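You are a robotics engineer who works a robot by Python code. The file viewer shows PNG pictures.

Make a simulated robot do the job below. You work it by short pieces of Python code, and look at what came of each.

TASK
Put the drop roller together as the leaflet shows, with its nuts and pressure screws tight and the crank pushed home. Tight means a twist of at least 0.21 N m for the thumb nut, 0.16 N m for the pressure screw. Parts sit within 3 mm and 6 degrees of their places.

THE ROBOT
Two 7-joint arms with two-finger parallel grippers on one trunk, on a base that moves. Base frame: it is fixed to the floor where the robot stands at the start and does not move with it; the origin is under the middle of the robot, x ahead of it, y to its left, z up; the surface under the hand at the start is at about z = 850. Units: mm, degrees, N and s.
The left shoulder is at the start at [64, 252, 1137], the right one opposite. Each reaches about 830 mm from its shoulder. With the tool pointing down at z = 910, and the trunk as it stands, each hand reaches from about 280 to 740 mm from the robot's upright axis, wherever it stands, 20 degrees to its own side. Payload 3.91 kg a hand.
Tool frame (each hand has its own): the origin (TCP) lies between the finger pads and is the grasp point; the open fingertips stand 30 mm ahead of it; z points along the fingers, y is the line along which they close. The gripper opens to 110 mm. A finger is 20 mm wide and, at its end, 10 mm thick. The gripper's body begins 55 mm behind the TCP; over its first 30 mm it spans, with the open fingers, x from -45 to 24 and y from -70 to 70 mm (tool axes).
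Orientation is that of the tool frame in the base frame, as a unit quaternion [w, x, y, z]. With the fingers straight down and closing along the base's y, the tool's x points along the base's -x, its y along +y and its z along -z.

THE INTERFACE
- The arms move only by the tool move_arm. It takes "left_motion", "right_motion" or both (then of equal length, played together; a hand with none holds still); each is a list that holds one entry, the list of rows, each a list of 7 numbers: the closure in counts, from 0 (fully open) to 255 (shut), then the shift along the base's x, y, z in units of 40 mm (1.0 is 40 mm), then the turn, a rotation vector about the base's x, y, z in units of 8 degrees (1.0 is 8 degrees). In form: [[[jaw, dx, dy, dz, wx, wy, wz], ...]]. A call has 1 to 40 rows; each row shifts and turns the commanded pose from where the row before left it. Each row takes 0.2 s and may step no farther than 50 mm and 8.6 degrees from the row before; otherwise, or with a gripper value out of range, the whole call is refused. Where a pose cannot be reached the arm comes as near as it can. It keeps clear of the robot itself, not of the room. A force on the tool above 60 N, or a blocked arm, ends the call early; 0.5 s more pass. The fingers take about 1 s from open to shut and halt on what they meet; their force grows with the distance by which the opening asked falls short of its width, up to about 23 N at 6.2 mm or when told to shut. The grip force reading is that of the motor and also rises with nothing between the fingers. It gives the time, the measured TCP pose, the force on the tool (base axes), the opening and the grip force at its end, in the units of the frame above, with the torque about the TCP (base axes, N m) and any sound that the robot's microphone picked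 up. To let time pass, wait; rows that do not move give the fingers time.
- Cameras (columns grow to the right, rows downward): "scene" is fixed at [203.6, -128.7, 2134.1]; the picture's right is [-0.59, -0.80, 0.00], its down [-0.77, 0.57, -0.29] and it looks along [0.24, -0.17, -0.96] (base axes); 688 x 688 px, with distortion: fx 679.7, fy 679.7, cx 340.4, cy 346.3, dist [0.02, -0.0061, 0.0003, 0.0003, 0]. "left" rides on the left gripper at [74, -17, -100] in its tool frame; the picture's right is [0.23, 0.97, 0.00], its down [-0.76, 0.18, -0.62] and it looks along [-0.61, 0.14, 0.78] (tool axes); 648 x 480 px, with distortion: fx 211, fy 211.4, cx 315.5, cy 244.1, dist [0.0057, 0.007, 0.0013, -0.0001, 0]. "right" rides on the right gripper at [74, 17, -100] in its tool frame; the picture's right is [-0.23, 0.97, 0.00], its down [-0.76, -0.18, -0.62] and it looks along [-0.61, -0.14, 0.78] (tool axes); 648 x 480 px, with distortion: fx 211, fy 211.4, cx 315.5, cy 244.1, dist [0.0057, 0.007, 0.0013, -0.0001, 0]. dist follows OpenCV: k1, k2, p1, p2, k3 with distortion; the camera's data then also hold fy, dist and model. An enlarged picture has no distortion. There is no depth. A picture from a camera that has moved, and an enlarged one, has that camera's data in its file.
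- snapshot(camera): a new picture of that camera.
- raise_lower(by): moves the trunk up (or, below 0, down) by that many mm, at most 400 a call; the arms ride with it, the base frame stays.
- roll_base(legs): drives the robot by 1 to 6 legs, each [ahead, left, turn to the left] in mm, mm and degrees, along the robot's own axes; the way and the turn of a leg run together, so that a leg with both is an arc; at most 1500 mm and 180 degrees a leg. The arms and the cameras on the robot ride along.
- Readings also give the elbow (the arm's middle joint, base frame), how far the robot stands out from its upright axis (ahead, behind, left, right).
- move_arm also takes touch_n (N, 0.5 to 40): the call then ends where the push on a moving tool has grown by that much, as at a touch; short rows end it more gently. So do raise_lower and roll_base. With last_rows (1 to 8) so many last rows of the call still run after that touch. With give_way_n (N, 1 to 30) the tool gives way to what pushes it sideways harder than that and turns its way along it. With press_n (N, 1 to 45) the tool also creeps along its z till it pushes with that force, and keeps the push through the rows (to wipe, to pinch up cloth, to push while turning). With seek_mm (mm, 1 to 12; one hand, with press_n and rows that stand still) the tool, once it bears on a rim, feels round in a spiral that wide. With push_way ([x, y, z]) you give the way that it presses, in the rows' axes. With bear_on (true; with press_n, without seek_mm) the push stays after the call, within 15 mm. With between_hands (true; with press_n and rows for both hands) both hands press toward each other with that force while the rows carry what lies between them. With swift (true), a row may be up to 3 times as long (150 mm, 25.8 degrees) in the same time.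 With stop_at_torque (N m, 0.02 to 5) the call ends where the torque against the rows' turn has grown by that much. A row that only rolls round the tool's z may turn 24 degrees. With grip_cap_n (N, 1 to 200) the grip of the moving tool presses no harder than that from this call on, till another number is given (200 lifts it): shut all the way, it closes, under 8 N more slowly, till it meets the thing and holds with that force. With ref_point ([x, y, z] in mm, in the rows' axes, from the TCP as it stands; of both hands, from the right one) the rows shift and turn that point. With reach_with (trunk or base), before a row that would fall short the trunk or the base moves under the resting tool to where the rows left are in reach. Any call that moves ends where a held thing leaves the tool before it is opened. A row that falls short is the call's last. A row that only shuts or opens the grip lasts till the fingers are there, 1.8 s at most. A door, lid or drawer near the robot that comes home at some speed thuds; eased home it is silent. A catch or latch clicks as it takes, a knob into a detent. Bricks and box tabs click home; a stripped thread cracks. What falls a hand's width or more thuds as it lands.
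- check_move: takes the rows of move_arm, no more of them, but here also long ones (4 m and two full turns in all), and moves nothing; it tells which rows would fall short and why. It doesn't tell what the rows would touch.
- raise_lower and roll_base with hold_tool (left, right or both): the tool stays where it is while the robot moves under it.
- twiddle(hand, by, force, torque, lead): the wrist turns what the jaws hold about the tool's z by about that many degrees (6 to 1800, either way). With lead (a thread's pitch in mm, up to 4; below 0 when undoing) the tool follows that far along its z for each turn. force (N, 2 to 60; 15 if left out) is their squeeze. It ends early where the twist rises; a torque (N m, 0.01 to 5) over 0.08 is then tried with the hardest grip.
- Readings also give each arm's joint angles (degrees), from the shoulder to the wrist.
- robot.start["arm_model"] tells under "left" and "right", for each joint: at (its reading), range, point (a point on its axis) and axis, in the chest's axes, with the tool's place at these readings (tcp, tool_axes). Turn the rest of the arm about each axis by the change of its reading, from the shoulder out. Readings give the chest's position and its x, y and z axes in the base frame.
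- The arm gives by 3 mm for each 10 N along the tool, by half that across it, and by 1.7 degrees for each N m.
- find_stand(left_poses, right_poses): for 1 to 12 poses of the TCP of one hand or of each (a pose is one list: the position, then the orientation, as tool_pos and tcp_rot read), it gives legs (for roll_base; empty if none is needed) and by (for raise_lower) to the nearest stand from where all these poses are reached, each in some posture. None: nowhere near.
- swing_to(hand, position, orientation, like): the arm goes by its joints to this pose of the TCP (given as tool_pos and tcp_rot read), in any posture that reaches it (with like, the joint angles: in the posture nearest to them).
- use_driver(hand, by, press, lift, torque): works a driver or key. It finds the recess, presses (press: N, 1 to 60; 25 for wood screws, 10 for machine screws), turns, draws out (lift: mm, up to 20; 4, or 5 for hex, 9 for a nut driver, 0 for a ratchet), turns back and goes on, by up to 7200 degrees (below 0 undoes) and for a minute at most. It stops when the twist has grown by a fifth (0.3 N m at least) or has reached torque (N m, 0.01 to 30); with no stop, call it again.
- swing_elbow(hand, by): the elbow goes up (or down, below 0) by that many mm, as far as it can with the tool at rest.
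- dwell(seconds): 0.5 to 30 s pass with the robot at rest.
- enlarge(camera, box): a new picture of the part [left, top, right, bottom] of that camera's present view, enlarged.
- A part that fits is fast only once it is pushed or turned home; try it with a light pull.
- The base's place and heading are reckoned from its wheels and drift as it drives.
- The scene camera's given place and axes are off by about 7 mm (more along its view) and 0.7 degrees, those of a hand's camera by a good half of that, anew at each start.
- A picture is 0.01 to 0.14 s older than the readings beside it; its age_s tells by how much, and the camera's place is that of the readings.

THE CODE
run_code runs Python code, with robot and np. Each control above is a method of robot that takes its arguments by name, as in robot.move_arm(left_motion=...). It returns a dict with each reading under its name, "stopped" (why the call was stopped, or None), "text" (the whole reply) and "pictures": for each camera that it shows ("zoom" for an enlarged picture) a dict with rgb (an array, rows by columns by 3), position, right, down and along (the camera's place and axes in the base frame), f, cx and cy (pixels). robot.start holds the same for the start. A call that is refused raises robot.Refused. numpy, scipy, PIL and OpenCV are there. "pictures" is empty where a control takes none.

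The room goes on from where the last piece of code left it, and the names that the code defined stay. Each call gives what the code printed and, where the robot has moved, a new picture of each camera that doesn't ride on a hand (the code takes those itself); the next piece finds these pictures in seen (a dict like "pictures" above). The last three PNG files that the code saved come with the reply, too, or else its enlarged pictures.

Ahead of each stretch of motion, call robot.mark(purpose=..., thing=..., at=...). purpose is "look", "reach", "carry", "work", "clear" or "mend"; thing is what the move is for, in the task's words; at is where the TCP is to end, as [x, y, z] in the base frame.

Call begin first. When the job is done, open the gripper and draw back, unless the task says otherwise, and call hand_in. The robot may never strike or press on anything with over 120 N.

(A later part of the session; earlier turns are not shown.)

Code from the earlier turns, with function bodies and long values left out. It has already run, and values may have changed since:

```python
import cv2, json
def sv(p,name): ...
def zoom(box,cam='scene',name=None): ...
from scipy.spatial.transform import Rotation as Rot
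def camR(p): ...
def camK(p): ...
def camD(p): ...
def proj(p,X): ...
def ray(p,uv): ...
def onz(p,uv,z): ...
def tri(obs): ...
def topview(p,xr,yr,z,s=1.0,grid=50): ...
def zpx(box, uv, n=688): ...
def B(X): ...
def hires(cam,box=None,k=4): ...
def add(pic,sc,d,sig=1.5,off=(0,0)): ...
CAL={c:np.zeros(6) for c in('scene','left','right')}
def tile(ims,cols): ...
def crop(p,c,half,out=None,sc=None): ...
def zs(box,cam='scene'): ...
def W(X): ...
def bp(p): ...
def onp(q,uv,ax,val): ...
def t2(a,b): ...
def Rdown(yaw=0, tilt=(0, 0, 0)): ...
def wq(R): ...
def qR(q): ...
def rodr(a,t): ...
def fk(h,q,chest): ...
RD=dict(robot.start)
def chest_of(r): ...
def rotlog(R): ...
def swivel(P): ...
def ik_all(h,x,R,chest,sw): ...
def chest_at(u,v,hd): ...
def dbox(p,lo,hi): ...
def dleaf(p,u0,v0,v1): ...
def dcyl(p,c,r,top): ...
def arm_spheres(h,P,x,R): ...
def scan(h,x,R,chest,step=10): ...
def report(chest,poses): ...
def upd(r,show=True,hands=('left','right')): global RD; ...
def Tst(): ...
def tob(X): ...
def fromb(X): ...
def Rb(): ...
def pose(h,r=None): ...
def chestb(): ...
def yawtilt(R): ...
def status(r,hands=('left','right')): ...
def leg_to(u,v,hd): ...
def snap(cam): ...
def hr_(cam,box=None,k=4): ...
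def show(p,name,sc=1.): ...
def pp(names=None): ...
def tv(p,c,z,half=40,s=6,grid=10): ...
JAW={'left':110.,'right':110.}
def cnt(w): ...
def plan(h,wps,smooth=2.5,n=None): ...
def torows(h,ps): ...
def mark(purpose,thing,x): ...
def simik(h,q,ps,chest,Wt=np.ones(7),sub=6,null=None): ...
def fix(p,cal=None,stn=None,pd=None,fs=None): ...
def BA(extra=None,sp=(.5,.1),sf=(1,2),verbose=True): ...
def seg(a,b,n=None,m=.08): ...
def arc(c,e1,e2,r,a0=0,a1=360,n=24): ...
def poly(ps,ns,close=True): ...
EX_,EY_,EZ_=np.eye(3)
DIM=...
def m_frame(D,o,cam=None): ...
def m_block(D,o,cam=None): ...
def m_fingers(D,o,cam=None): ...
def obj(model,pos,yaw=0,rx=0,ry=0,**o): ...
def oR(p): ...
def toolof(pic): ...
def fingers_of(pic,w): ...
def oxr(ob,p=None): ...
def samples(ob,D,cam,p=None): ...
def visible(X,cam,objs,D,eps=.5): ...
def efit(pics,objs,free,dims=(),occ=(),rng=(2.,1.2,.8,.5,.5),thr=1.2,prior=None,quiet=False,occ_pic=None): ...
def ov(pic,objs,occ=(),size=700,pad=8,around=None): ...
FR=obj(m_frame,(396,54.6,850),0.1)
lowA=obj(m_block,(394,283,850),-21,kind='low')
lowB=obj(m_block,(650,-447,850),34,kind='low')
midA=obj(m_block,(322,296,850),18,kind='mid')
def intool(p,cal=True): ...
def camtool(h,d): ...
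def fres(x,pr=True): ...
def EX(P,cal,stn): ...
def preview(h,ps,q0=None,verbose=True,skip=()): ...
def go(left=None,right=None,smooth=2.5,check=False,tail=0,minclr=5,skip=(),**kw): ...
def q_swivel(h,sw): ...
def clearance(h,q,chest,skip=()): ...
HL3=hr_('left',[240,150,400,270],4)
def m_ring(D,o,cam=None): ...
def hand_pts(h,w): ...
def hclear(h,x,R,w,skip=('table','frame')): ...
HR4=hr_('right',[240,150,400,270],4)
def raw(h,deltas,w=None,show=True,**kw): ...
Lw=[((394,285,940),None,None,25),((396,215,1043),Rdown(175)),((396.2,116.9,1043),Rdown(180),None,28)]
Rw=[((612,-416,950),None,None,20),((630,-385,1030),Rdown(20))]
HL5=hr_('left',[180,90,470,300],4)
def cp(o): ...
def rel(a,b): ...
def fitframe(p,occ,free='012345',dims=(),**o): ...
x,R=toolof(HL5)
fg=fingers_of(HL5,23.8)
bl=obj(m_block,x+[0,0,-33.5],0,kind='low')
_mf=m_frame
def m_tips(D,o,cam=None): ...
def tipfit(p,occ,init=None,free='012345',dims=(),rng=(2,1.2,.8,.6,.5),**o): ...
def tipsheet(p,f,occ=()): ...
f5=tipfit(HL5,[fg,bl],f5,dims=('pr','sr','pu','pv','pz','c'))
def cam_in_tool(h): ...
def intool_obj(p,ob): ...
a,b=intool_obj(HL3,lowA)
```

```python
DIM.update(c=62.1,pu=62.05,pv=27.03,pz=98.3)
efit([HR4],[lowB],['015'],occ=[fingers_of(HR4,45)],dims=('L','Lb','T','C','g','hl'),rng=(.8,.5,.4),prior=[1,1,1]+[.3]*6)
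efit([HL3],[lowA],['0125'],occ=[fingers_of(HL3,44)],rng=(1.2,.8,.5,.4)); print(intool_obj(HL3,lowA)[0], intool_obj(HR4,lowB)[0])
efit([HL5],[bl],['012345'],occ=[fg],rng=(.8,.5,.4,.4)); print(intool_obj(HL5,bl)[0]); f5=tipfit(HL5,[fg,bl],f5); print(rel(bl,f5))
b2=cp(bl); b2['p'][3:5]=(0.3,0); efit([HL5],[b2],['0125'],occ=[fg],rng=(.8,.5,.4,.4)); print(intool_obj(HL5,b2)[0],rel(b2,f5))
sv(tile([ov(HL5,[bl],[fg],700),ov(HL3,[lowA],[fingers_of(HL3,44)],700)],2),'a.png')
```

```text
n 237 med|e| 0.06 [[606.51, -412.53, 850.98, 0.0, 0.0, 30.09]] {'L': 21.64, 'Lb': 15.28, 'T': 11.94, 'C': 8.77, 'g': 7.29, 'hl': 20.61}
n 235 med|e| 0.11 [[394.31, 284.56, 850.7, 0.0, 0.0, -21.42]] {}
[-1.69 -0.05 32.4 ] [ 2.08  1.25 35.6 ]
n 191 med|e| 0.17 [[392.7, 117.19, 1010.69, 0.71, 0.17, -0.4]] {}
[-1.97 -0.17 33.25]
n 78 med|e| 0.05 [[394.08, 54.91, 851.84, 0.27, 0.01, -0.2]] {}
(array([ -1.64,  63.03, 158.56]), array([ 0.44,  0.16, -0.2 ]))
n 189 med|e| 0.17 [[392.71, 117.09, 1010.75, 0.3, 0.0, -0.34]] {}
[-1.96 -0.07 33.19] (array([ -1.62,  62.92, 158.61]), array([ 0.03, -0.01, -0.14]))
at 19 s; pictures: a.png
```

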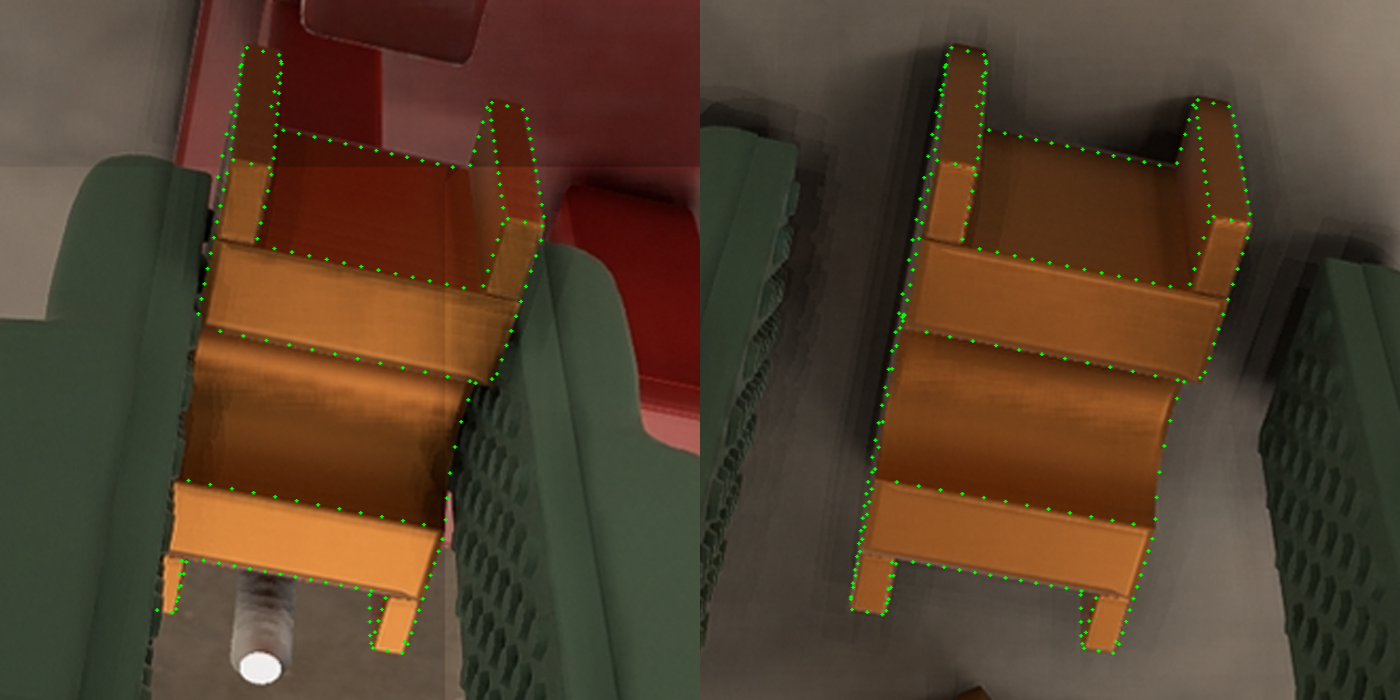

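```python
def boxedges(lo,hi):
    c=np.array([[x,y,z] for x in(lo[0],hi[0]) for y in(lo[1],hi[1]) for z in(lo[2],hi[2])],float)
    return [(c[i],c[j]) for i in range(8) for j in range(i) if (c[i]!=c[j]).sum()==1]
def drawbox(im,q,x,R,lo,hi,col):
    for a,b in boxedges(lo,hi):
        u=proj(q,R.apply([a,b])+x); cv2.line(im,tuple(u[0].round().astype(int).tolist()),tuple(u[1].round().astype(int).tolist()),col,1,cv2.LINE_AA)
ims=[]
for h,box in(('right',[440,210,540,310]),('left',[165,400,275,510])):
    z=zs(box); q=bp(z); x,R=pose(h); im=z['rgb'].copy()
    drawbox(im,q,x,R,(-24,-70,-55),(24,70,-110),(255,0,0)); drawbox(im,q,x,R,(-45,-22,-75),(-24,22,-105),(255,255,0)); ims+=[z['rgb'],im]
sv(tile(ims,2),'a.png')
```

```text
at 19 s; pictures: a.png
```

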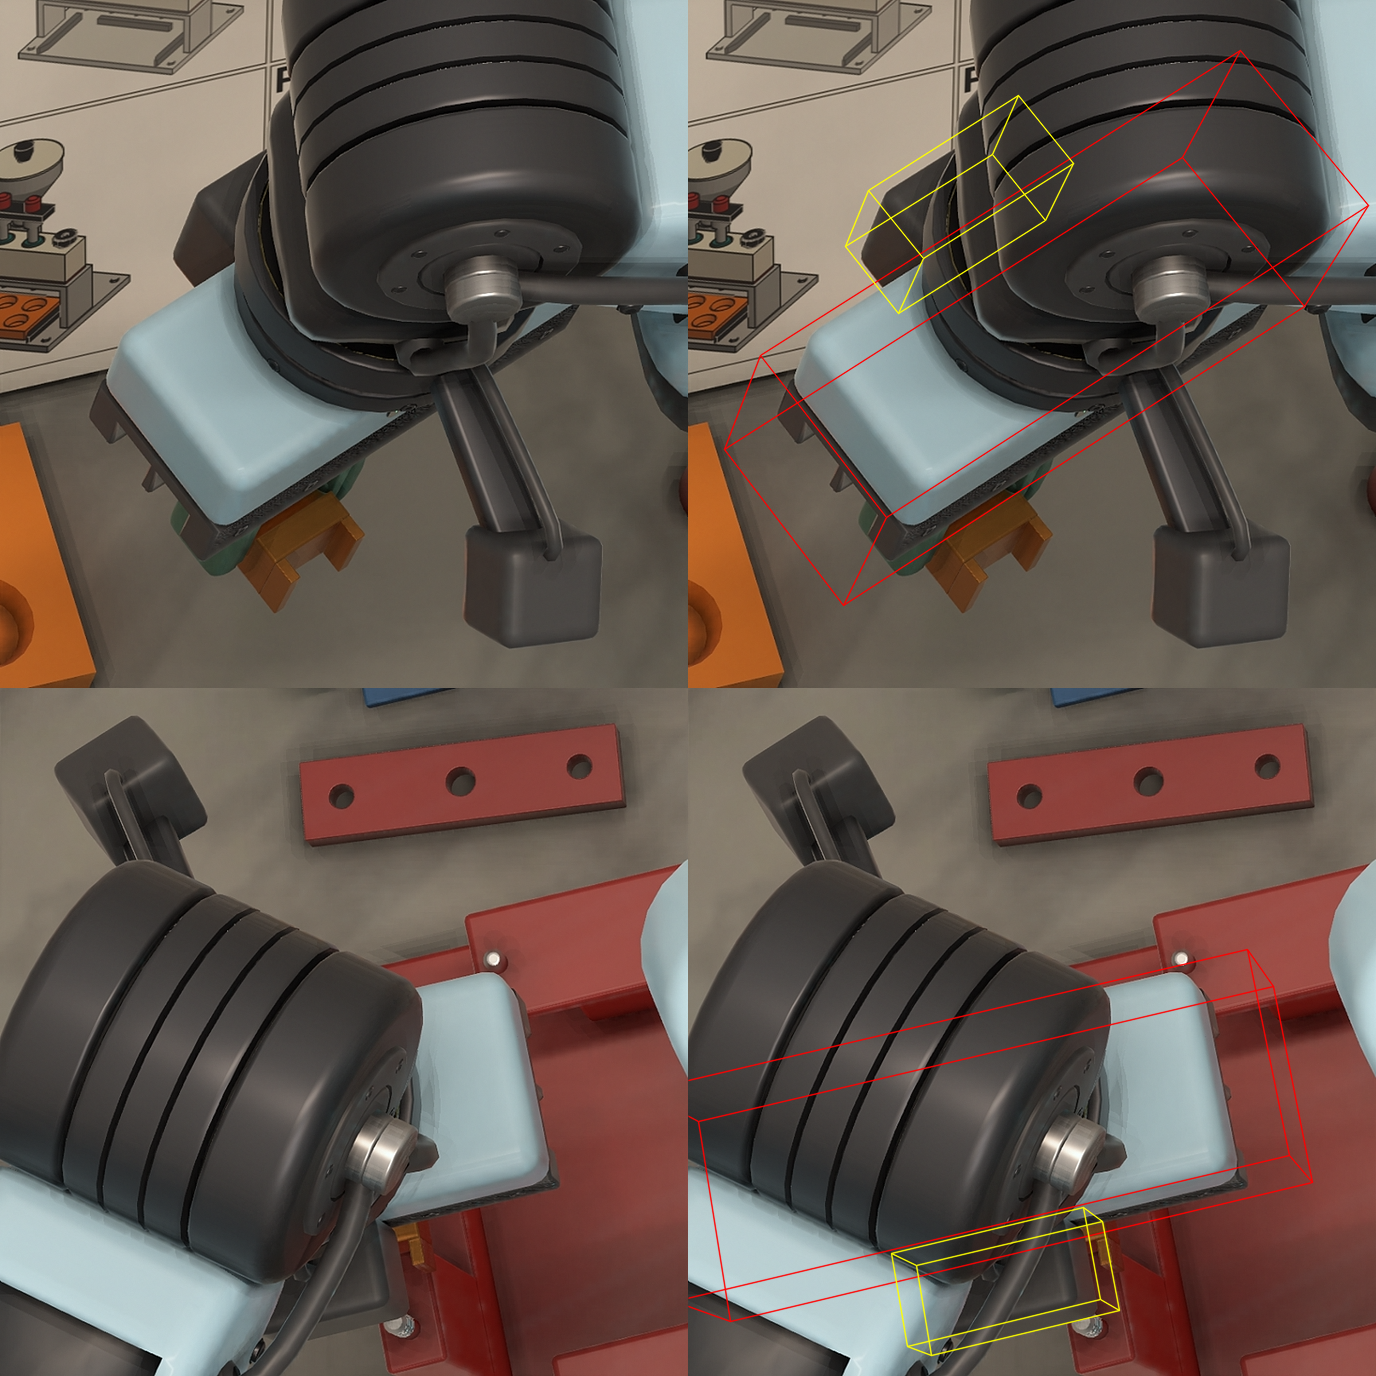

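```python
mark('carry','lower bearing block',pose('left')[0]+[1.6,-.85,-91])
r=raw('left',[(1.6,-.85,-4),(0,0,-5),(0,0,-5)]+[(0,0,-5)]*15+[(0,0,-2)],touch_n=8)
HL6=hr_('left',[220,110,420,290],4); show(HL6,'a.png')
```

```text
t 23.6 stopped: stopped in row 19 (left hand): the force on the tool changed by as much as was asked; the commanded pose now lies on the row's line, as far along as the tool got {"left joints allow a turn about the tool's z of": [210.0, -130.0], 'stopped in row 19 (left hand)': "the force on the tool changed by as much as was asked; the commanded pose now lies on the row's line, as far along as the tool got"}
 l pos [397.69 116.06 963.3 ] yaw 179.65 tilt [0.38 0.43] w 23.8 gf 23.4 F [0.69 0.94 0.1 ] T [-0.01  0.14  0.  ] 
    q [115.2, 31.5, -84.3, 109.8, -89.9, 95.5, 38.0] sw 94 elb [ 139.  280. 1127.] (36, 'frame9')
at 24 s; pictures: scene, a.png
```

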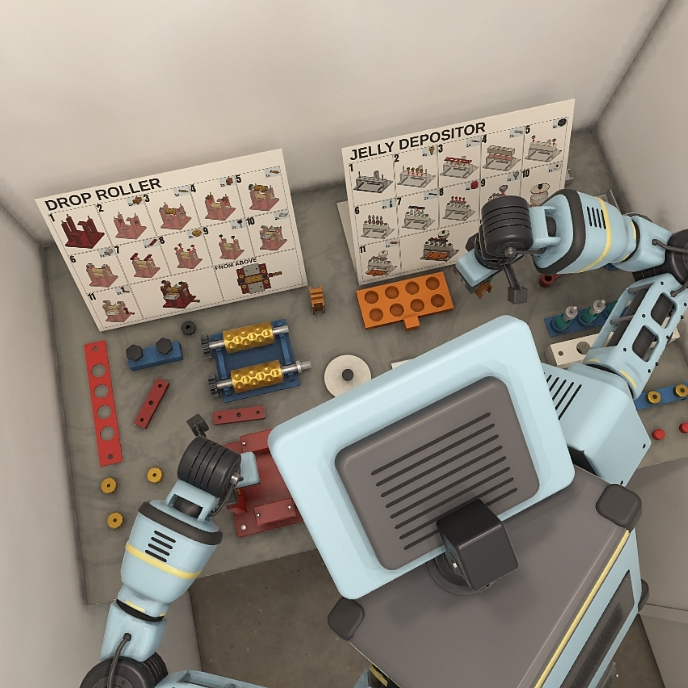

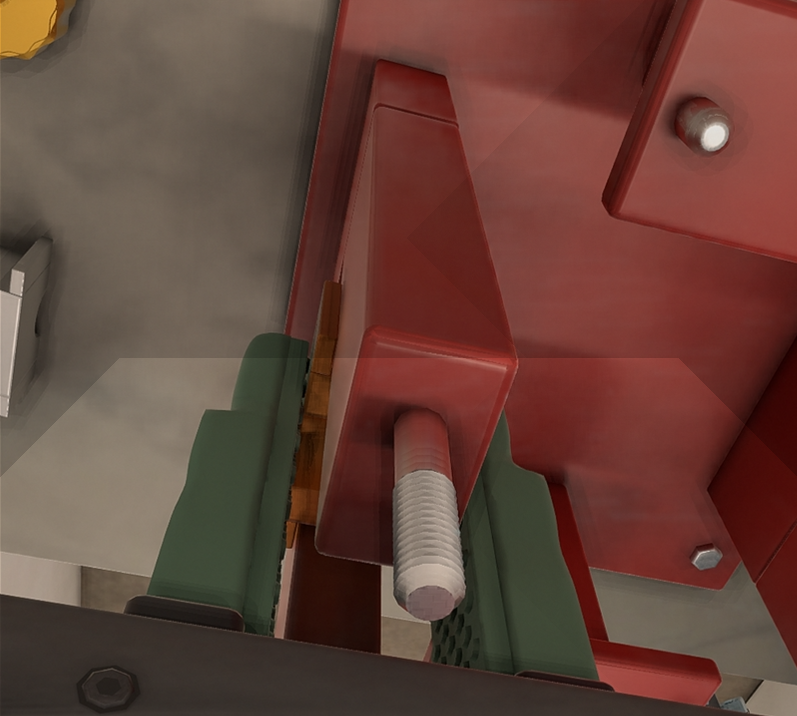

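```python
x,R=pose('left'); mark('clear','lower bearing block',x+[0,0,75])
raw('left',[(0,0,.8),(0,0,0),(0,0,0)],w=36)
m=midA['p']
Lw=[((x[0],x[1],1045),None,40,28),((390,200,1050),None,44),((m[0],m[1],985),Rdown(m[5]+180),44)]
mark('reach','middle bearing block',Lw[-1][0]); r=go(Lw,smooth=2)
HL7=hr_('left',[200,100,648,330],3); show(HL7,'a.png')
zoom([205,420,305,520],name='b.png')
```

```text
t 24.6 stopped: None {'left_mean force': [0.27, -0.5, 0.88], 'right_mean force': [-0.09, -0.21, -1.37], "left joints allow a turn about the tool's z of": [210.0, -130.0]}
 l pos [397.63 115.93 963.6 ] yaw 179.79 tilt [0.31 0.18] w 35.8 gf 0.1 F [-0.08  0.18  0.5 ] T [ 0.03  0.04 -0.01] 
    q [115.2, 31.7, -84.2, 110.1, -90.1, 95.2, 38.0] sw 94 elb [ 138.  281. 1127.] (37, 'frame9')
 pre l: 12 rows; min clr (31, 'lwall5') row 11 ; margins [47, 54, 63, 34, 75, 12, 134] err 0.0 ; end q [116, 53, -82, 100, -89, 98, 26] sw 96
t 27.5 stopped: None {"left joints allow a turn about the tool's z of": [190.0, -140.0]}
 l pos [323.19 302.36 986.2 ] yaw -160.82 tilt [ 0.04 -0.11] w 43.8 gf 0.1 F [-0.17 -0.62  0.1 ] T [0.02 0.01 0.  ] 
    q [115.9, 53.2, -82.0, 100.0, -89.3, 97.1, 26.0] sw 95 elb [  17.  307. 1137.] (32, 'lwall5')
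at 27 s; pictures: scene, a.png, b.png
```

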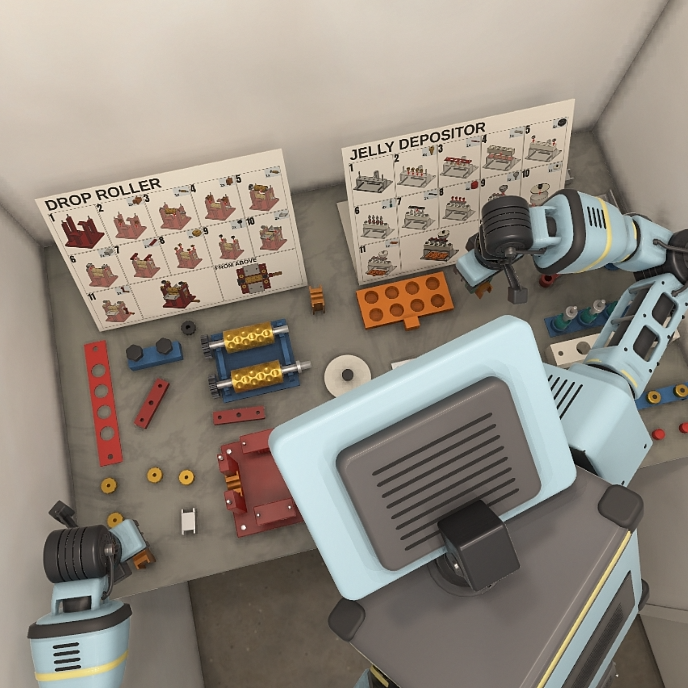

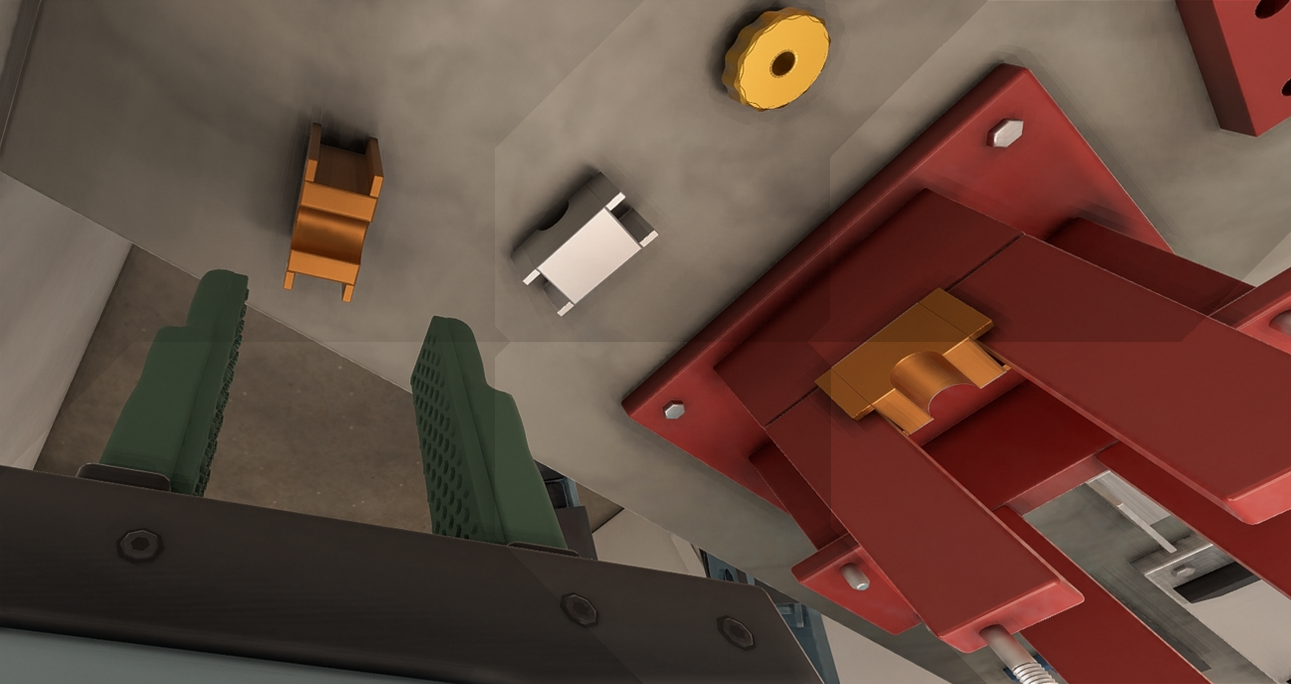

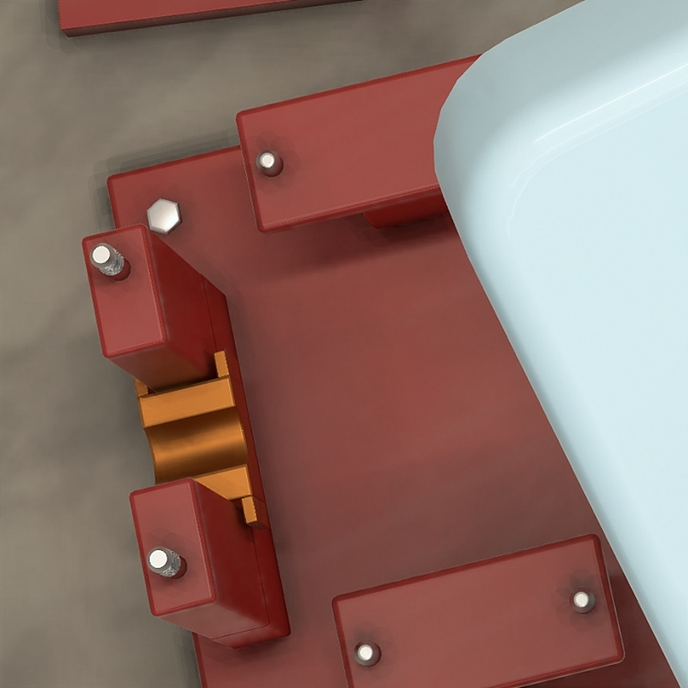

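```python
def qfor(h,x,R,sw,near):
    s=ik_all(h,np.array(x,float),R.as_matrix(),chestb(),sw); return min((q for q,m in s),key=lambda q:np.abs(q-np.array(near)).sum()) if s else None
def swingpre(h,q1,w,n=11,q0=None):
    q0=np.array(RD[h+'_joint angles']) if q0 is None else q0; cb=chestb()
    for t in np.linspace(0,1,n):
        q=q0+(q1-q0)*t; x,R,P,A=fk(h,q,cb); y,tl=yawtilt(Rot.from_matrix(R)); print('  ',x.round(),round(y),tl.round(),P[3].round(),clearance(h,q,cb),hclear(h,x,Rot.from_matrix(R),w,skip=())[0])
for x,sw in(((396,-7.2,1046),-85),((560,-220,1080),-85),((600,-300,1070),-88)):
    q=qfor('right',x,Rdown(0),sw,(115,40,-90,120,-85,95,-80)); print(x,q); swingpre('right',q,24,9)
```

```text
(396, -7.2, 1046) [129.45  11.88 -84.86 108.61 -75.82  93.28 -42.3 ]
   [ 632. -385. 1031.] 20 [ 0. -0.] [ 549. -665. 1119.] (50, 'rwallE') (80.0, 'tube')
   [ 632. -377. 1004.] 6 [10.  7.] [ 536. -666. 1066.] (44, 'pistonsE') (69.9, 'tube')
   [ 627. -334.  982.] -3 [20. 14.] [ 542. -638. 1010.] (-8, 'pistonsE') (55.3, 'tube')
   [ 611. -264.  977.] -6 [27. 23.] [ 564. -582.  969.] (-37, 'pistons3') (62.9, 'tube')
   [ 578. -181.  994.] -4 [28. 31.] [ 596. -507.  956.] (-6, 'pistons3') (73.2, 'jelly')
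   [ 527. -107. 1023.] 0 [23. 34.] [ 625. -422.  979.] (23, 'jelly2') (80.9, 'frame')
   [ 465.  -54. 1048.] 5 [14. 31.] [ 641. -343. 1037.] (52, 'tubeE') (11.1, 'frame')
   [ 413.  -23. 1055.] 5 [ 6. 19.] [ 635. -278. 1118.] (89, 'jelly1') (5.1, 'frame')
   [ 396.   -7. 1046.] 0 [-0.  0.] [ 603. -235. 1211.] (117, 'jelly0') (0.0, 'frame')
(560, -220, 1080) [ 149.8    60.34 -100.21  129.43  -65.78   94.22  -71.45]
   [ 632. -385. 1031.] 20 [ 0. -0.] [ 549. -665. 1119.] (50, 'rwallE') (80.0, 'tube')
   [ 624. -368. 1022.] 15 [5. 3.] [ 551. -660. 1097.] (53, 'rwallE') (68.5, 'tube')
   [ 615. -340. 1018.] 12 [10.  7.] [ 563. -645. 1077.] (55, 'pistonsE') (60.8, 'tube')
   [ 602. -305. 1020.] 11 [13. 11.] [ 582. -621. 1067.] (43, 'pistonsE') (54.4, 'tube')
   [ 586. -270. 1029.] 12 [14. 13.] [ 605. -592. 1071.] (49, 'pistonsE') (68.3, 'tube')
   [ 570. -241. 1041.] 12 [13. 13.] [ 626. -561. 1092.] (66, 'jelly1') (91.5, 'jelly')
   [ 557. -221. 1053.] 11 [ 9. 11.] [ 641. -536. 1129.] (75, 'jelly1') (86.2, 'jelly')
   [ 553. -214. 1066.] 7 [5. 6.] [ 643. -520. 1179.] (90, 'jelly1') (89.7, 'jelly')
   [ 560. -220. 1080.] 0 [-0.  0.] [ 631. -518. 1235.] (107, 'jelly1') (104.0, 'jelly')
(600, -300, 1070) [ -7.05 104.93  54.43 131.67 -67.67  95.91 -86.55]
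   [ 632. -385. 1031.] 20 [ 0. -0.] [ 549. -665. 1119.] (50, 'rwallE') (80.0, 'tube')
   [ 629. -373. 1036.] 18 [ 0. -0.] [ 556. -658. 1131.] (57, 'rwallE') (80.7, 'tube')
   [ 627. -361. 1042.] 16 [ 1. -0.] [ 563. -652. 1143.] (64, 'rwallE') (82.7, 'tube')
   [ 623. -350. 1047.] 13 [ 1. -0.] [ 570. -645. 1155.] (72, 'rwallE') (85.9, 'tube')
   [ 619. -339. 1052.] 11 [ 1. -0.] [ 576. -637. 1167.] (80, 'rwallE') (89.2, 'tube')
   [ 615. -328. 1057.] 8 [ 1. -0.] [ 580. -630. 1179.] (88, 'rwallE') (91.4, 'tube')
   [ 610. -319. 1062.] 6 [ 0. -0.] [ 585. -622. 1192.] (97, 'rwallE') (92.6, 'tube')
   [ 605. -309. 1066.] 3 [ 0. -0.] [ 588. -614. 1204.] (103, 'jelly1') (93.8, 'tube')
   [ 600. -300. 1070.] 0 [-0.  0.] [ 591. -606. 1217.] (106, 'jelly1') (95.9, 'tube')
at 27 s; pictures: none, as the robot has not moved
```

```python
def swing(h,x,R,q):
    r=robot.swing_to(hand=h,position=[float(v) for v in fromb(x)],orientation=wq(Rb().inv()*R),like=[float(v) for v in q]); upd(r,hands=[h]); return r
xm=(560,-230,1100); q=qfor('right',xm,Rdown(0),-92,(115,40,-90,120,-85,95,-80)); print(q); swingpre('right',q,24,9)
cb=chestb(); q0=np.array(RD['right_joint angles'])
assert min(clearance('right',q0+(q-q0)*t,cb)[0] for t in np.linspace(0,1,21))>35
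mark('carry','lower bearing block',(396,-7.2,1046))
swing('right',xm,Rdown(0),q)
r=go(right=[((400,-75,1052),Rdown(0)),((396+2,-7.2,1046),None,None,25)])
HR8=hr_('right',[180,90,500,300],4); show(HR8,'a.png')
```

```text
[142.19  61.76 -87.31 128.8  -64.58 101.52 -70.05]
   [ 632. -385. 1031.] 20 [ 0. -0.] [ 549. -665. 1119.] (50, 'rwallE') (80.0, 'tube')
   [ 625. -371. 1026.] 15 [5. 3.] [ 551. -661. 1099.] (53, 'rwallE') (71.2, 'tube')
   [ 617. -348. 1024.] 11 [9. 6.] [ 561. -647. 1080.] (57, 'pistonsE') (66.1, 'tube')
   [ 606. -318. 1027.] 10 [12.  9.] [ 579. -626. 1069.] (45, 'pistonsE') (59.5, 'tube')
   [ 594. -287. 1037.] 10 [13. 11.] [ 600. -599. 1071.] (48, 'pistonsE') (67.7, 'tube')
   [ 580. -259. 1051.] 10 [12. 12.] [ 621. -570. 1087.] (65, 'jelly1') (87.6, 'tube')
   [ 567. -239. 1067.] 9 [ 9. 10.] [ 637. -544. 1120.] (72, 'jelly1') (100.5, 'jelly')
   [ 560. -229. 1083.] 6 [5. 6.] [ 643. -527. 1164.] (84, 'jelly1') (104.2, 'jelly')
   [ 560. -230. 1100.] 0 [-0.  0.] [ 636. -520. 1216.] (100, 'jelly1') (116.8, 'jelly')
Traceback (most recent call last):
  File "code45", line 8, in <module>
    swing('right',xm,Rdown(0),q)
    ~~~~~^^^^^^^^^^^^^^^^^^^^^^^
  File "code45", line 3, in swing
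    r=robot.swing_to(hand=h,position=[float(v) for v in fromb(x)],orientation=wq(Rb().inv()*R),like=[float(v) for v in q]); upd(r,hands=[h]); return r
Refused: it found no way there; nothing moved
at 27 s; pictures: scene
```

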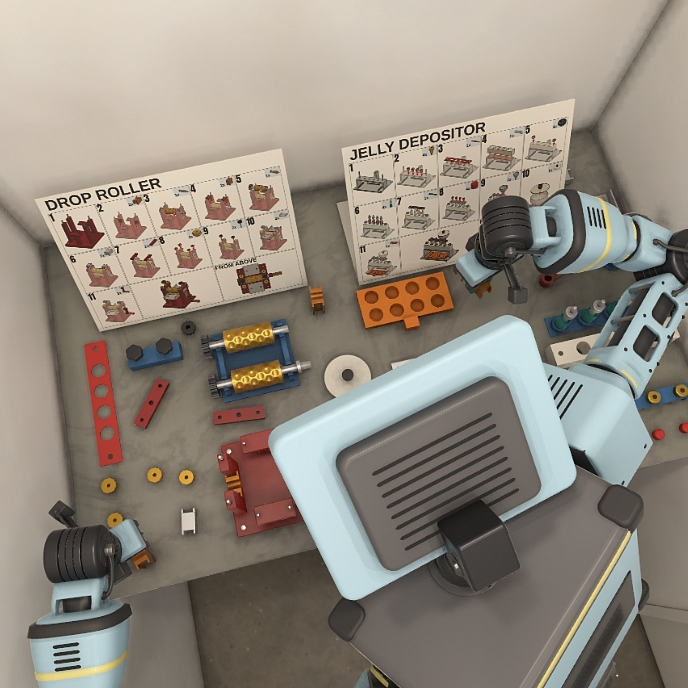

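```python
for wps in ([((400,-75,1052),Rdown(0)),((398,-7.2,1046),None,None,25)],
            [((700,-330,1040),Rdown(0)),((690,-200,1040),Rdown(0)),((400,-75,1052),Rdown(0)),((398,-7.2,1046),None,None,25)],
            [((700,-380,1060),Rdown(0)),((700,-250,1100),Rdown(0)),((400,-75,1052),Rdown(0)),((398,-7.2,1046),None,None,25)],
            [((680,-400,1100),Rdown(0)),((720,-330,1120),Rdown(0)),((400,-75,1052),Rdown(0)),((398,-7.2,1046),None,None,25)]):
    ps=go(right=wps,check=True)
for sw in(-104,-108,-112): print(q_swivel('right',sw))
```

```text
pre r: 16 rows; min clr (53, 'rwallE') row 0 ; margins [25, 1, 58, 3, 85, 8, 53] err 120.0 ; end q [-41, 146, 89, 129, -69, 86, -45] sw -79
right hand would fall short: row 11, 12, 13, 14, 15, 16 (row 11: joint 2 at its end (1 is at the shoulder); short by 24.0 mm and 1.0 degrees; another posture of the arm reaches the last pose; with reach_with the robot looks for a place from which the rows are in reach)
 pre r: 21 rows; min clr (53, 'rwallE') row 0 ; margins [29, 1, 64, 12, 85, 8, 53] err 118.7 ; end q [-37, 146, 83, 125, -67, 83, -51] sw -75
right hand would fall short: row 15, 16, 17, 18, 19, 20, 21 (row 15: joint 2 at its end (1 is at the shoulder); short by 5.0 mm and 0.0 degrees; another posture of the arm reaches the last pose; with reach_with the robot looks for a place from which the rows are in reach)
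 pre r: 22 rows; min clr (51, 'rwallE') row 0 ; margins [28, 0, 60, 12, 85, 7, 52] err 116.1 ; end q [-38, 147, 87, 124, -67, 87, -51] sw -78
right hand would fall short: row 17, 18, 19, 20, 21, 22 (row 17: joint 2 at its end (1 is at the shoulder); short by 34.0 mm and 0.0 degrees; another posture of the arm reaches the last pose; with reach_with the robot looks for a place from which the rows are in reach)
 pre r: 22 rows; min clr (-7, 'table9') row 17 ; margins [20, 0, 60, 3, 25, 2, 52] err 393.4 ; end q [-46, 147, 87, 138, -77, 76, -37] sw -80
right hand would fall short: row 17, 18, 19, 20, 21, 22 (row 17: joint 2 at its end (1 is at the shoulder); short by 29.0 mm and 0.0 degrees; another posture of the arm reaches the last pose; with reach_with the robot looks for a place from which the rows are in reach)
[ -14.72   83.97   62.12  132.4   -79.36  107.84 -120.93]
[   7.77   81.75   41.68  132.4   -80.46  111.55 -120.23]
Traceback (most recent call last):
  File "code46", line 7, in <module>
    for sw in(-104,-108,-112): print(q_swivel('right',sw))
                                     ~~~~~~~~^^^^^^^^^^^^
  File "code29", line 25, in q_swivel
    cb=chestb(); q0=np.array(RD[h+'_joint angles']); x,R=fk(h,q0,cb)[:2]; return min((q for q,m in ik_all(h,x,R,cb,sw)),key=lambda q:np.abs(q-q0).sum())
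                                                                                 ~~~^^^^^^^^^^^^^^^^^^^^^^^^^^^^^^^^^^^^^^^^^^^^^^^^^^^^^^^^^^^^^^^^^^^^
ValueError: min() iterable argument is empty
at 27 s; pictures: scene
```

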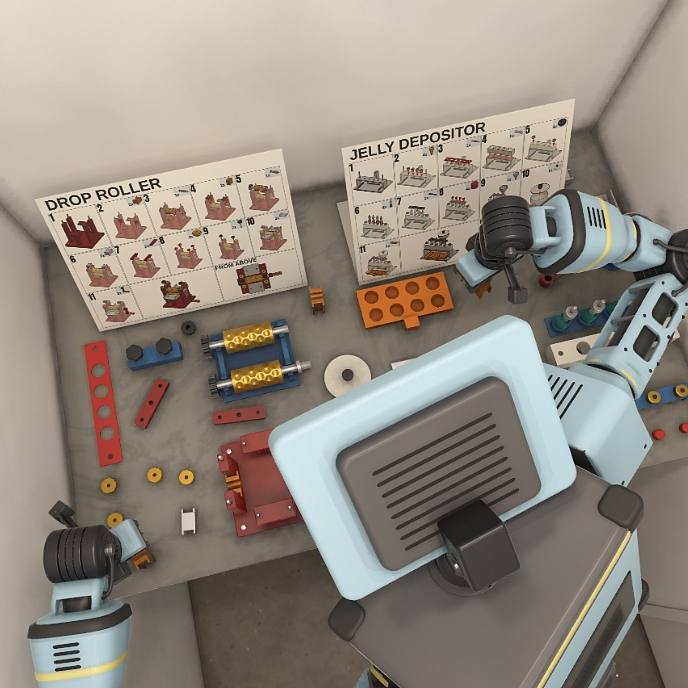

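```python
cb=chestb(); q0=np.array(RD['right_joint angles'])
C=[]
for xm in [(640,-330,1040),(660,-330,1040),(640,-300,1050),(660,-280,1050),(620,-280,1060),(680,-300,1040)]:
    for sw in(-106,-102,-98,-94):
        s=[q for q,m in ik_all('right',np.array(xm,float),Rdown(10).as_matrix(),cb,sw) if q[0]>40 and q[5]>0 and q[1]<100]
        if not s: continue
        q=s[0]; cl=min(clearance('right',q0+(q-q0)*t,cb) for t in np.linspace(0,1,21)); zs_=min(fk('right',q0+(q-q0)*t,cb)[0][2] for t in np.linspace(0,1,21))
        print(xm,sw,q.round(),cl,round(zs_))
```

```text
(640, -330, 1040) -106 [  84.   80.  -36.  128.  -80.  111. -103.] (50, 'rwallE') 1027
(640, -330, 1040) -102 [ 101.   83.  -54.  128.  -79.  107. -104.] (50, 'rwallE') 1027
(640, -330, 1040) -98 [ 131.   84.  -86.  128.  -77.  103. -104.] (50, 'rwallE') 1026
(640, -330, 1040) -94 [ 162.   83. -119.  128.  -76.  100. -105.] (50, 'rwallE') 1023
(660, -330, 1040) -106 [  87.   80.  -39.  124.  -82.  111. -106.] (50, 'rwallE') 1026
(660, -330, 1040) -102 [ 103.   82.  -57.  124.  -80.  107. -107.] (50, 'rwallE') 1026
(660, -330, 1040) -98 [ 129.   83.  -85.  124.  -79.  103. -108.] (50, 'rwallE') 1024
(660, -330, 1040) -94 [ 158.   83. -115.  124.  -77.  100. -108.] (50, 'rwallE') 1022
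(640, -300, 1050) -106 [101.  75. -51. 126. -79. 111. -99.] (50, 'rwallE') 1024
(640, -300, 1050) -102 [ 113.   77.  -65.  126.  -78.  108. -100.] (50, 'rwallE') 1024
(640, -300, 1050) -98 [ 128.   78.  -82.  126.  -77.  104. -100.] (50, 'rwallE') 1023
(640, -300, 1050) -94 [ 145.   78. -100.  126.  -75.  100. -101.] (50, 'rwallE') 1021
(660, -280, 1050) -106 [ 105.   71.  -56.  120.  -82.  111. -101.] (50, 'rwallE') 1018
(660, -280, 1050) -102 [ 114.   73.  -67.  120.  -80.  108. -101.] (50, 'rwallE') 1018
(660, -280, 1050) -98 [ 126.   74.  -80.  120.  -79.  104. -102.] (50, 'rwallE') 1017
(660, -280, 1050) -94 [ 138.   74.  -94.  120.  -77.  101. -103.] (50, 'rwallE') 1016
(620, -280, 1060) -106 [107.  71. -56. 127. -77. 112. -93.] (50, 'rwallE') 1023
(620, -280, 1060) -102 [117.  73. -67. 127. -76. 108. -93.] (50, 'rwallE') 1023
(620, -280, 1060) -98 [129.  74. -80. 127. -74. 104. -94.] (50, 'rwallE') 1022
(620, -280, 1060) -94 [141.  74. -95. 127. -73. 101. -96.] (50, 'rwallE') 1021
(680, -300, 1040) -106 [  99.   74.  -52.  119.  -84.  111. -106.] (50, 'rwallE') 1018
(680, -300, 1040) -102 [ 110.   76.  -65.  119.  -82.  107. -107.] (50, 'rwallE') 1018
(680, -300, 1040) -98 [ 124.   77.  -81.  119.  -81.  104. -107.] (50, 'rwallE') 1017
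(680, -300, 1040) -94 [ 139.   77.  -98.  119.  -79.  100. -108.] (50, 'rwallE') 1015
at 27 s; pictures: none, as the robot has not moved
```

```python
done=False
for xm,sw in [((660,-280,1050),-102),((640,-300,1050),-102),((660,-330,1040),-102),((640,-330,1040),-106)]:
    q=[q for q,m in ik_all('right',np.array(xm,float),Rdown(10).as_matrix(),cb,sw) if q[0]>40 and q[5]>0 and q[1]<100][0]
    try: swing('right',xm,Rdown(10),q); done=True; break
    except robot.Refused as e: print(xm,e)
if done:
    r=go(right=[((420,-85,1052),Rdown(0)),((396+2,-7.2,1046),None,None,25)])
    HR8=hr_('right',[180,90,500,300],4); show(HR8,'a.png')
```

```text
(660, -280, 1050) it found no way there; nothing moved
(640, -300, 1050) it found no way there; nothing moved
(660, -330, 1040) it found no way there; nothing moved
t 31.5 stopped: None {}
 r pos [ 640.54 -329.61 1040.5 ] yaw 10.11 tilt [0.11 0.03] w 23.8 gf 22.6 F [ 0.61  0.37 -1.2 ] T [-0.01  0.03  0.  ] 
    q [80.4, 79.6, -31.0, 128.0, -80.4, 111.7, -103.1] sw -107 elb [ 597. -612. 1111.] (75, 'jelly1')
 pre r: 15 rows; min clr (65, 'jelly1') row 3 ; margins [57, 31, 79, 9, 77, 0, 71] err 0.0 ; end q [113, 8, -68, 109, -87, 111, -40] sw -107
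t 34.8 stopped: None {"right joints allow a turn about the tool's z of": [230.0, -130.0]}
 r pos [ 397.98   -6.87 1044.6 ] yaw 0.01 tilt [-0.16  0.2 ] w 23.8 gf 23.2 F [ 0.17 -0.15 -0.8 ] T [ 0.03  0.01 -0.01] 
    q [124.2, 11.4, -78.8, 108.5, -79.2, 99.6, -41.4] sw -92 elb [ 605. -227. 1176.] (111, 'jelly1')
at 35 s; pictures: scene, a.png
```

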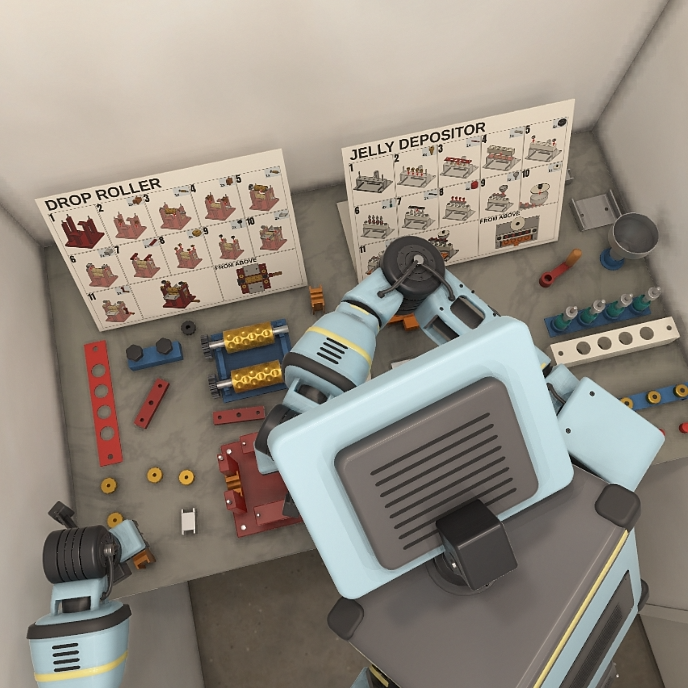

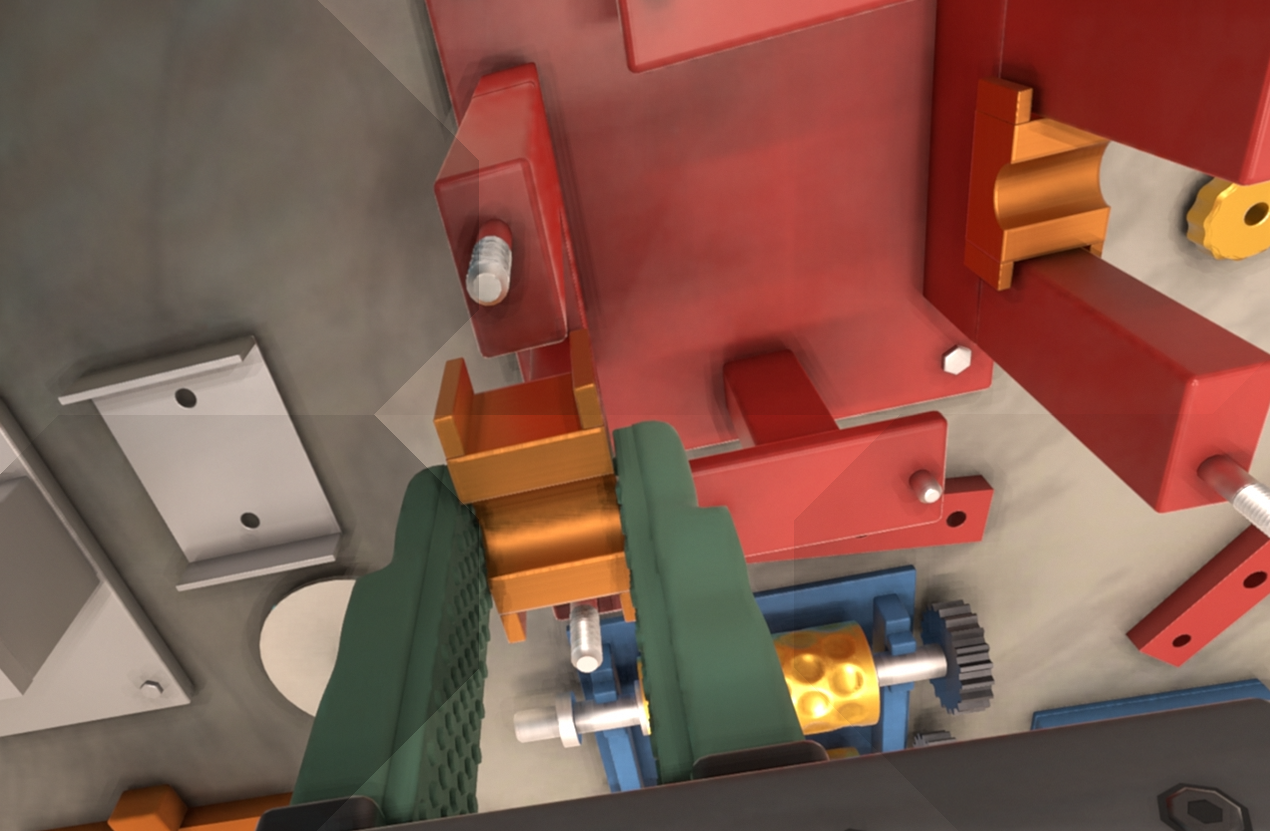

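```python
HR8=hr_('right',[210,50,530,290],4)
def hover_fit(p,h,kind,zin,init=None,**o):
    x,R=toolof(p); fg=fingers_of(p,RD[h+'_gripper_width']); bl=obj(m_block,x+[0,0,-zin],0,kind=kind)
    if init is not None: bl['p'][:2]+=init
    efit([p],[bl],['012345'],occ=[fg],rng=(2.5,1.5,1,.7,.5,.4),prior=[2,2,1.5,.5,.5,1])
    f=tipfit(p,[fg,bl],rng=(3,2,1.2,.8,.6,.5),**o); r=rel(bl,f); print('in tool',intool_obj(p,bl)[0],'rel',r)
    sv(ov(p,[bl,f],[fg],900),'a.png'); sv(tipsheet(p,f,[fg,bl]),'b.png'); return bl,f,fg,r
bl,f8,fg,r=hover_fit(HR8,'right','low',35.6,(-2,0))
```

```text
n 195 med|e| 0.10 [[395.02, -6.05, 1008.63, -0.08, 0.57, 0.08]] {}
n 77 med|e| 0.05 [[395.31, 55.66, 851.64, -0.0, 0.14, -0.09]] {}
in tool [ 3.11 -0.06 35.43] rel (array([ -0.58, -61.71, 156.98]), array([-0.08,  0.43,  0.17]))
at 35 s; pictures: a.png, b.png
```

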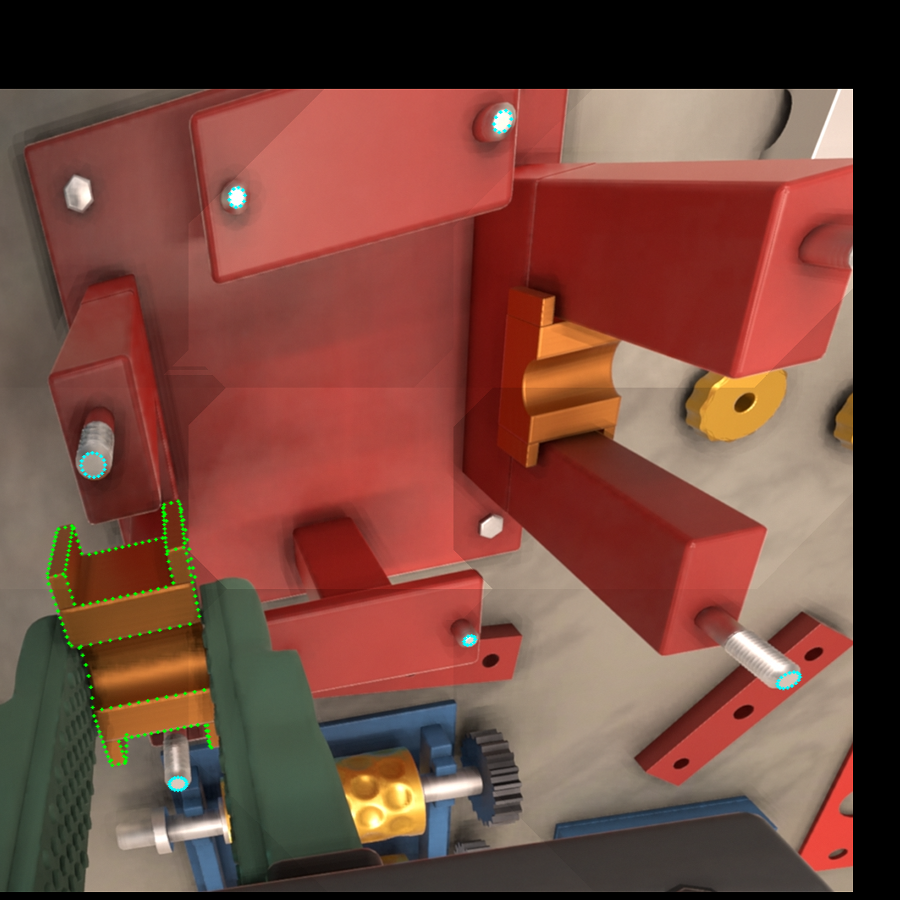

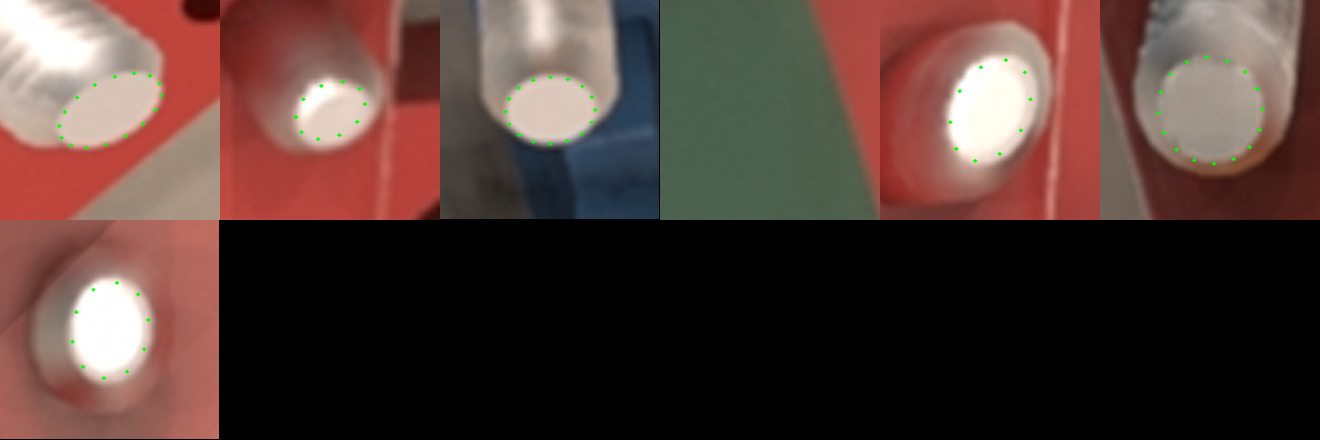

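```python
def descend(h,dx,dy,total,rz=0,touch=8,**kw):
    d=[(dx,dy,-4,0,0,rz)]; rest=total-4; n=int(np.ceil(rest/5)); d+=[(0,0,-rest/n)]*n
    return raw(h,d,touch_n=touch,**kw)
mark('carry','lower bearing block',pose('right')[0]+[.6,-.35,-79])
r=descend('right',.6,-.35,79)
assert not r['stopped']
mark('clear','lower bearing block',pose('right')[0]); raw('right',[(0,0,.5),(0,0,0),(0,0,0)],w=36)
p=snap('right'); sv(cv2.resize(p['rgb'],None,fx=1.5,fy=1.5),'a.png')
```

```text
t 38.5 stopped: None {"right joints allow a turn about the tool's z of": [210.0, -130.0]}
 r pos [398.77  -6.43 965.8 ] yaw 0.01 tilt [-0.16  0.2 ] w 23.8 gf 22.8 F [-0.43  0.25 -1.3 ] T [0.05 0.01 0.  ] 
    q [116.7, 12.4, -86.3, 111.3, -88.6, 93.4, -41.2] sw -92 elb [ 610. -232. 1137.] (39, 'frame9')
t 39.5 stopped: None {'left_mean force': [-0.36, -0.03, -0.1], 'right_mean force': [-0.22, -0.22, -0.32], "right joints allow a turn about the tool's z of": [210.0, -130.0]}
 r pos [398.77  -6.43 965.6 ] yaw 0.01 tilt [-0.16  0.2 ] w 36.0 gf 0.0 F [0.37 0.16 0.4 ] T [0.03 0.01 0.  ] 
    q [116.7, 12.4, -86.3, 111.3, -88.6, 93.4, -41.2] sw -92 elb [ 610. -232. 1137.] (39, 'frame9')
at 40 s; pictures: scene, a.png
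```

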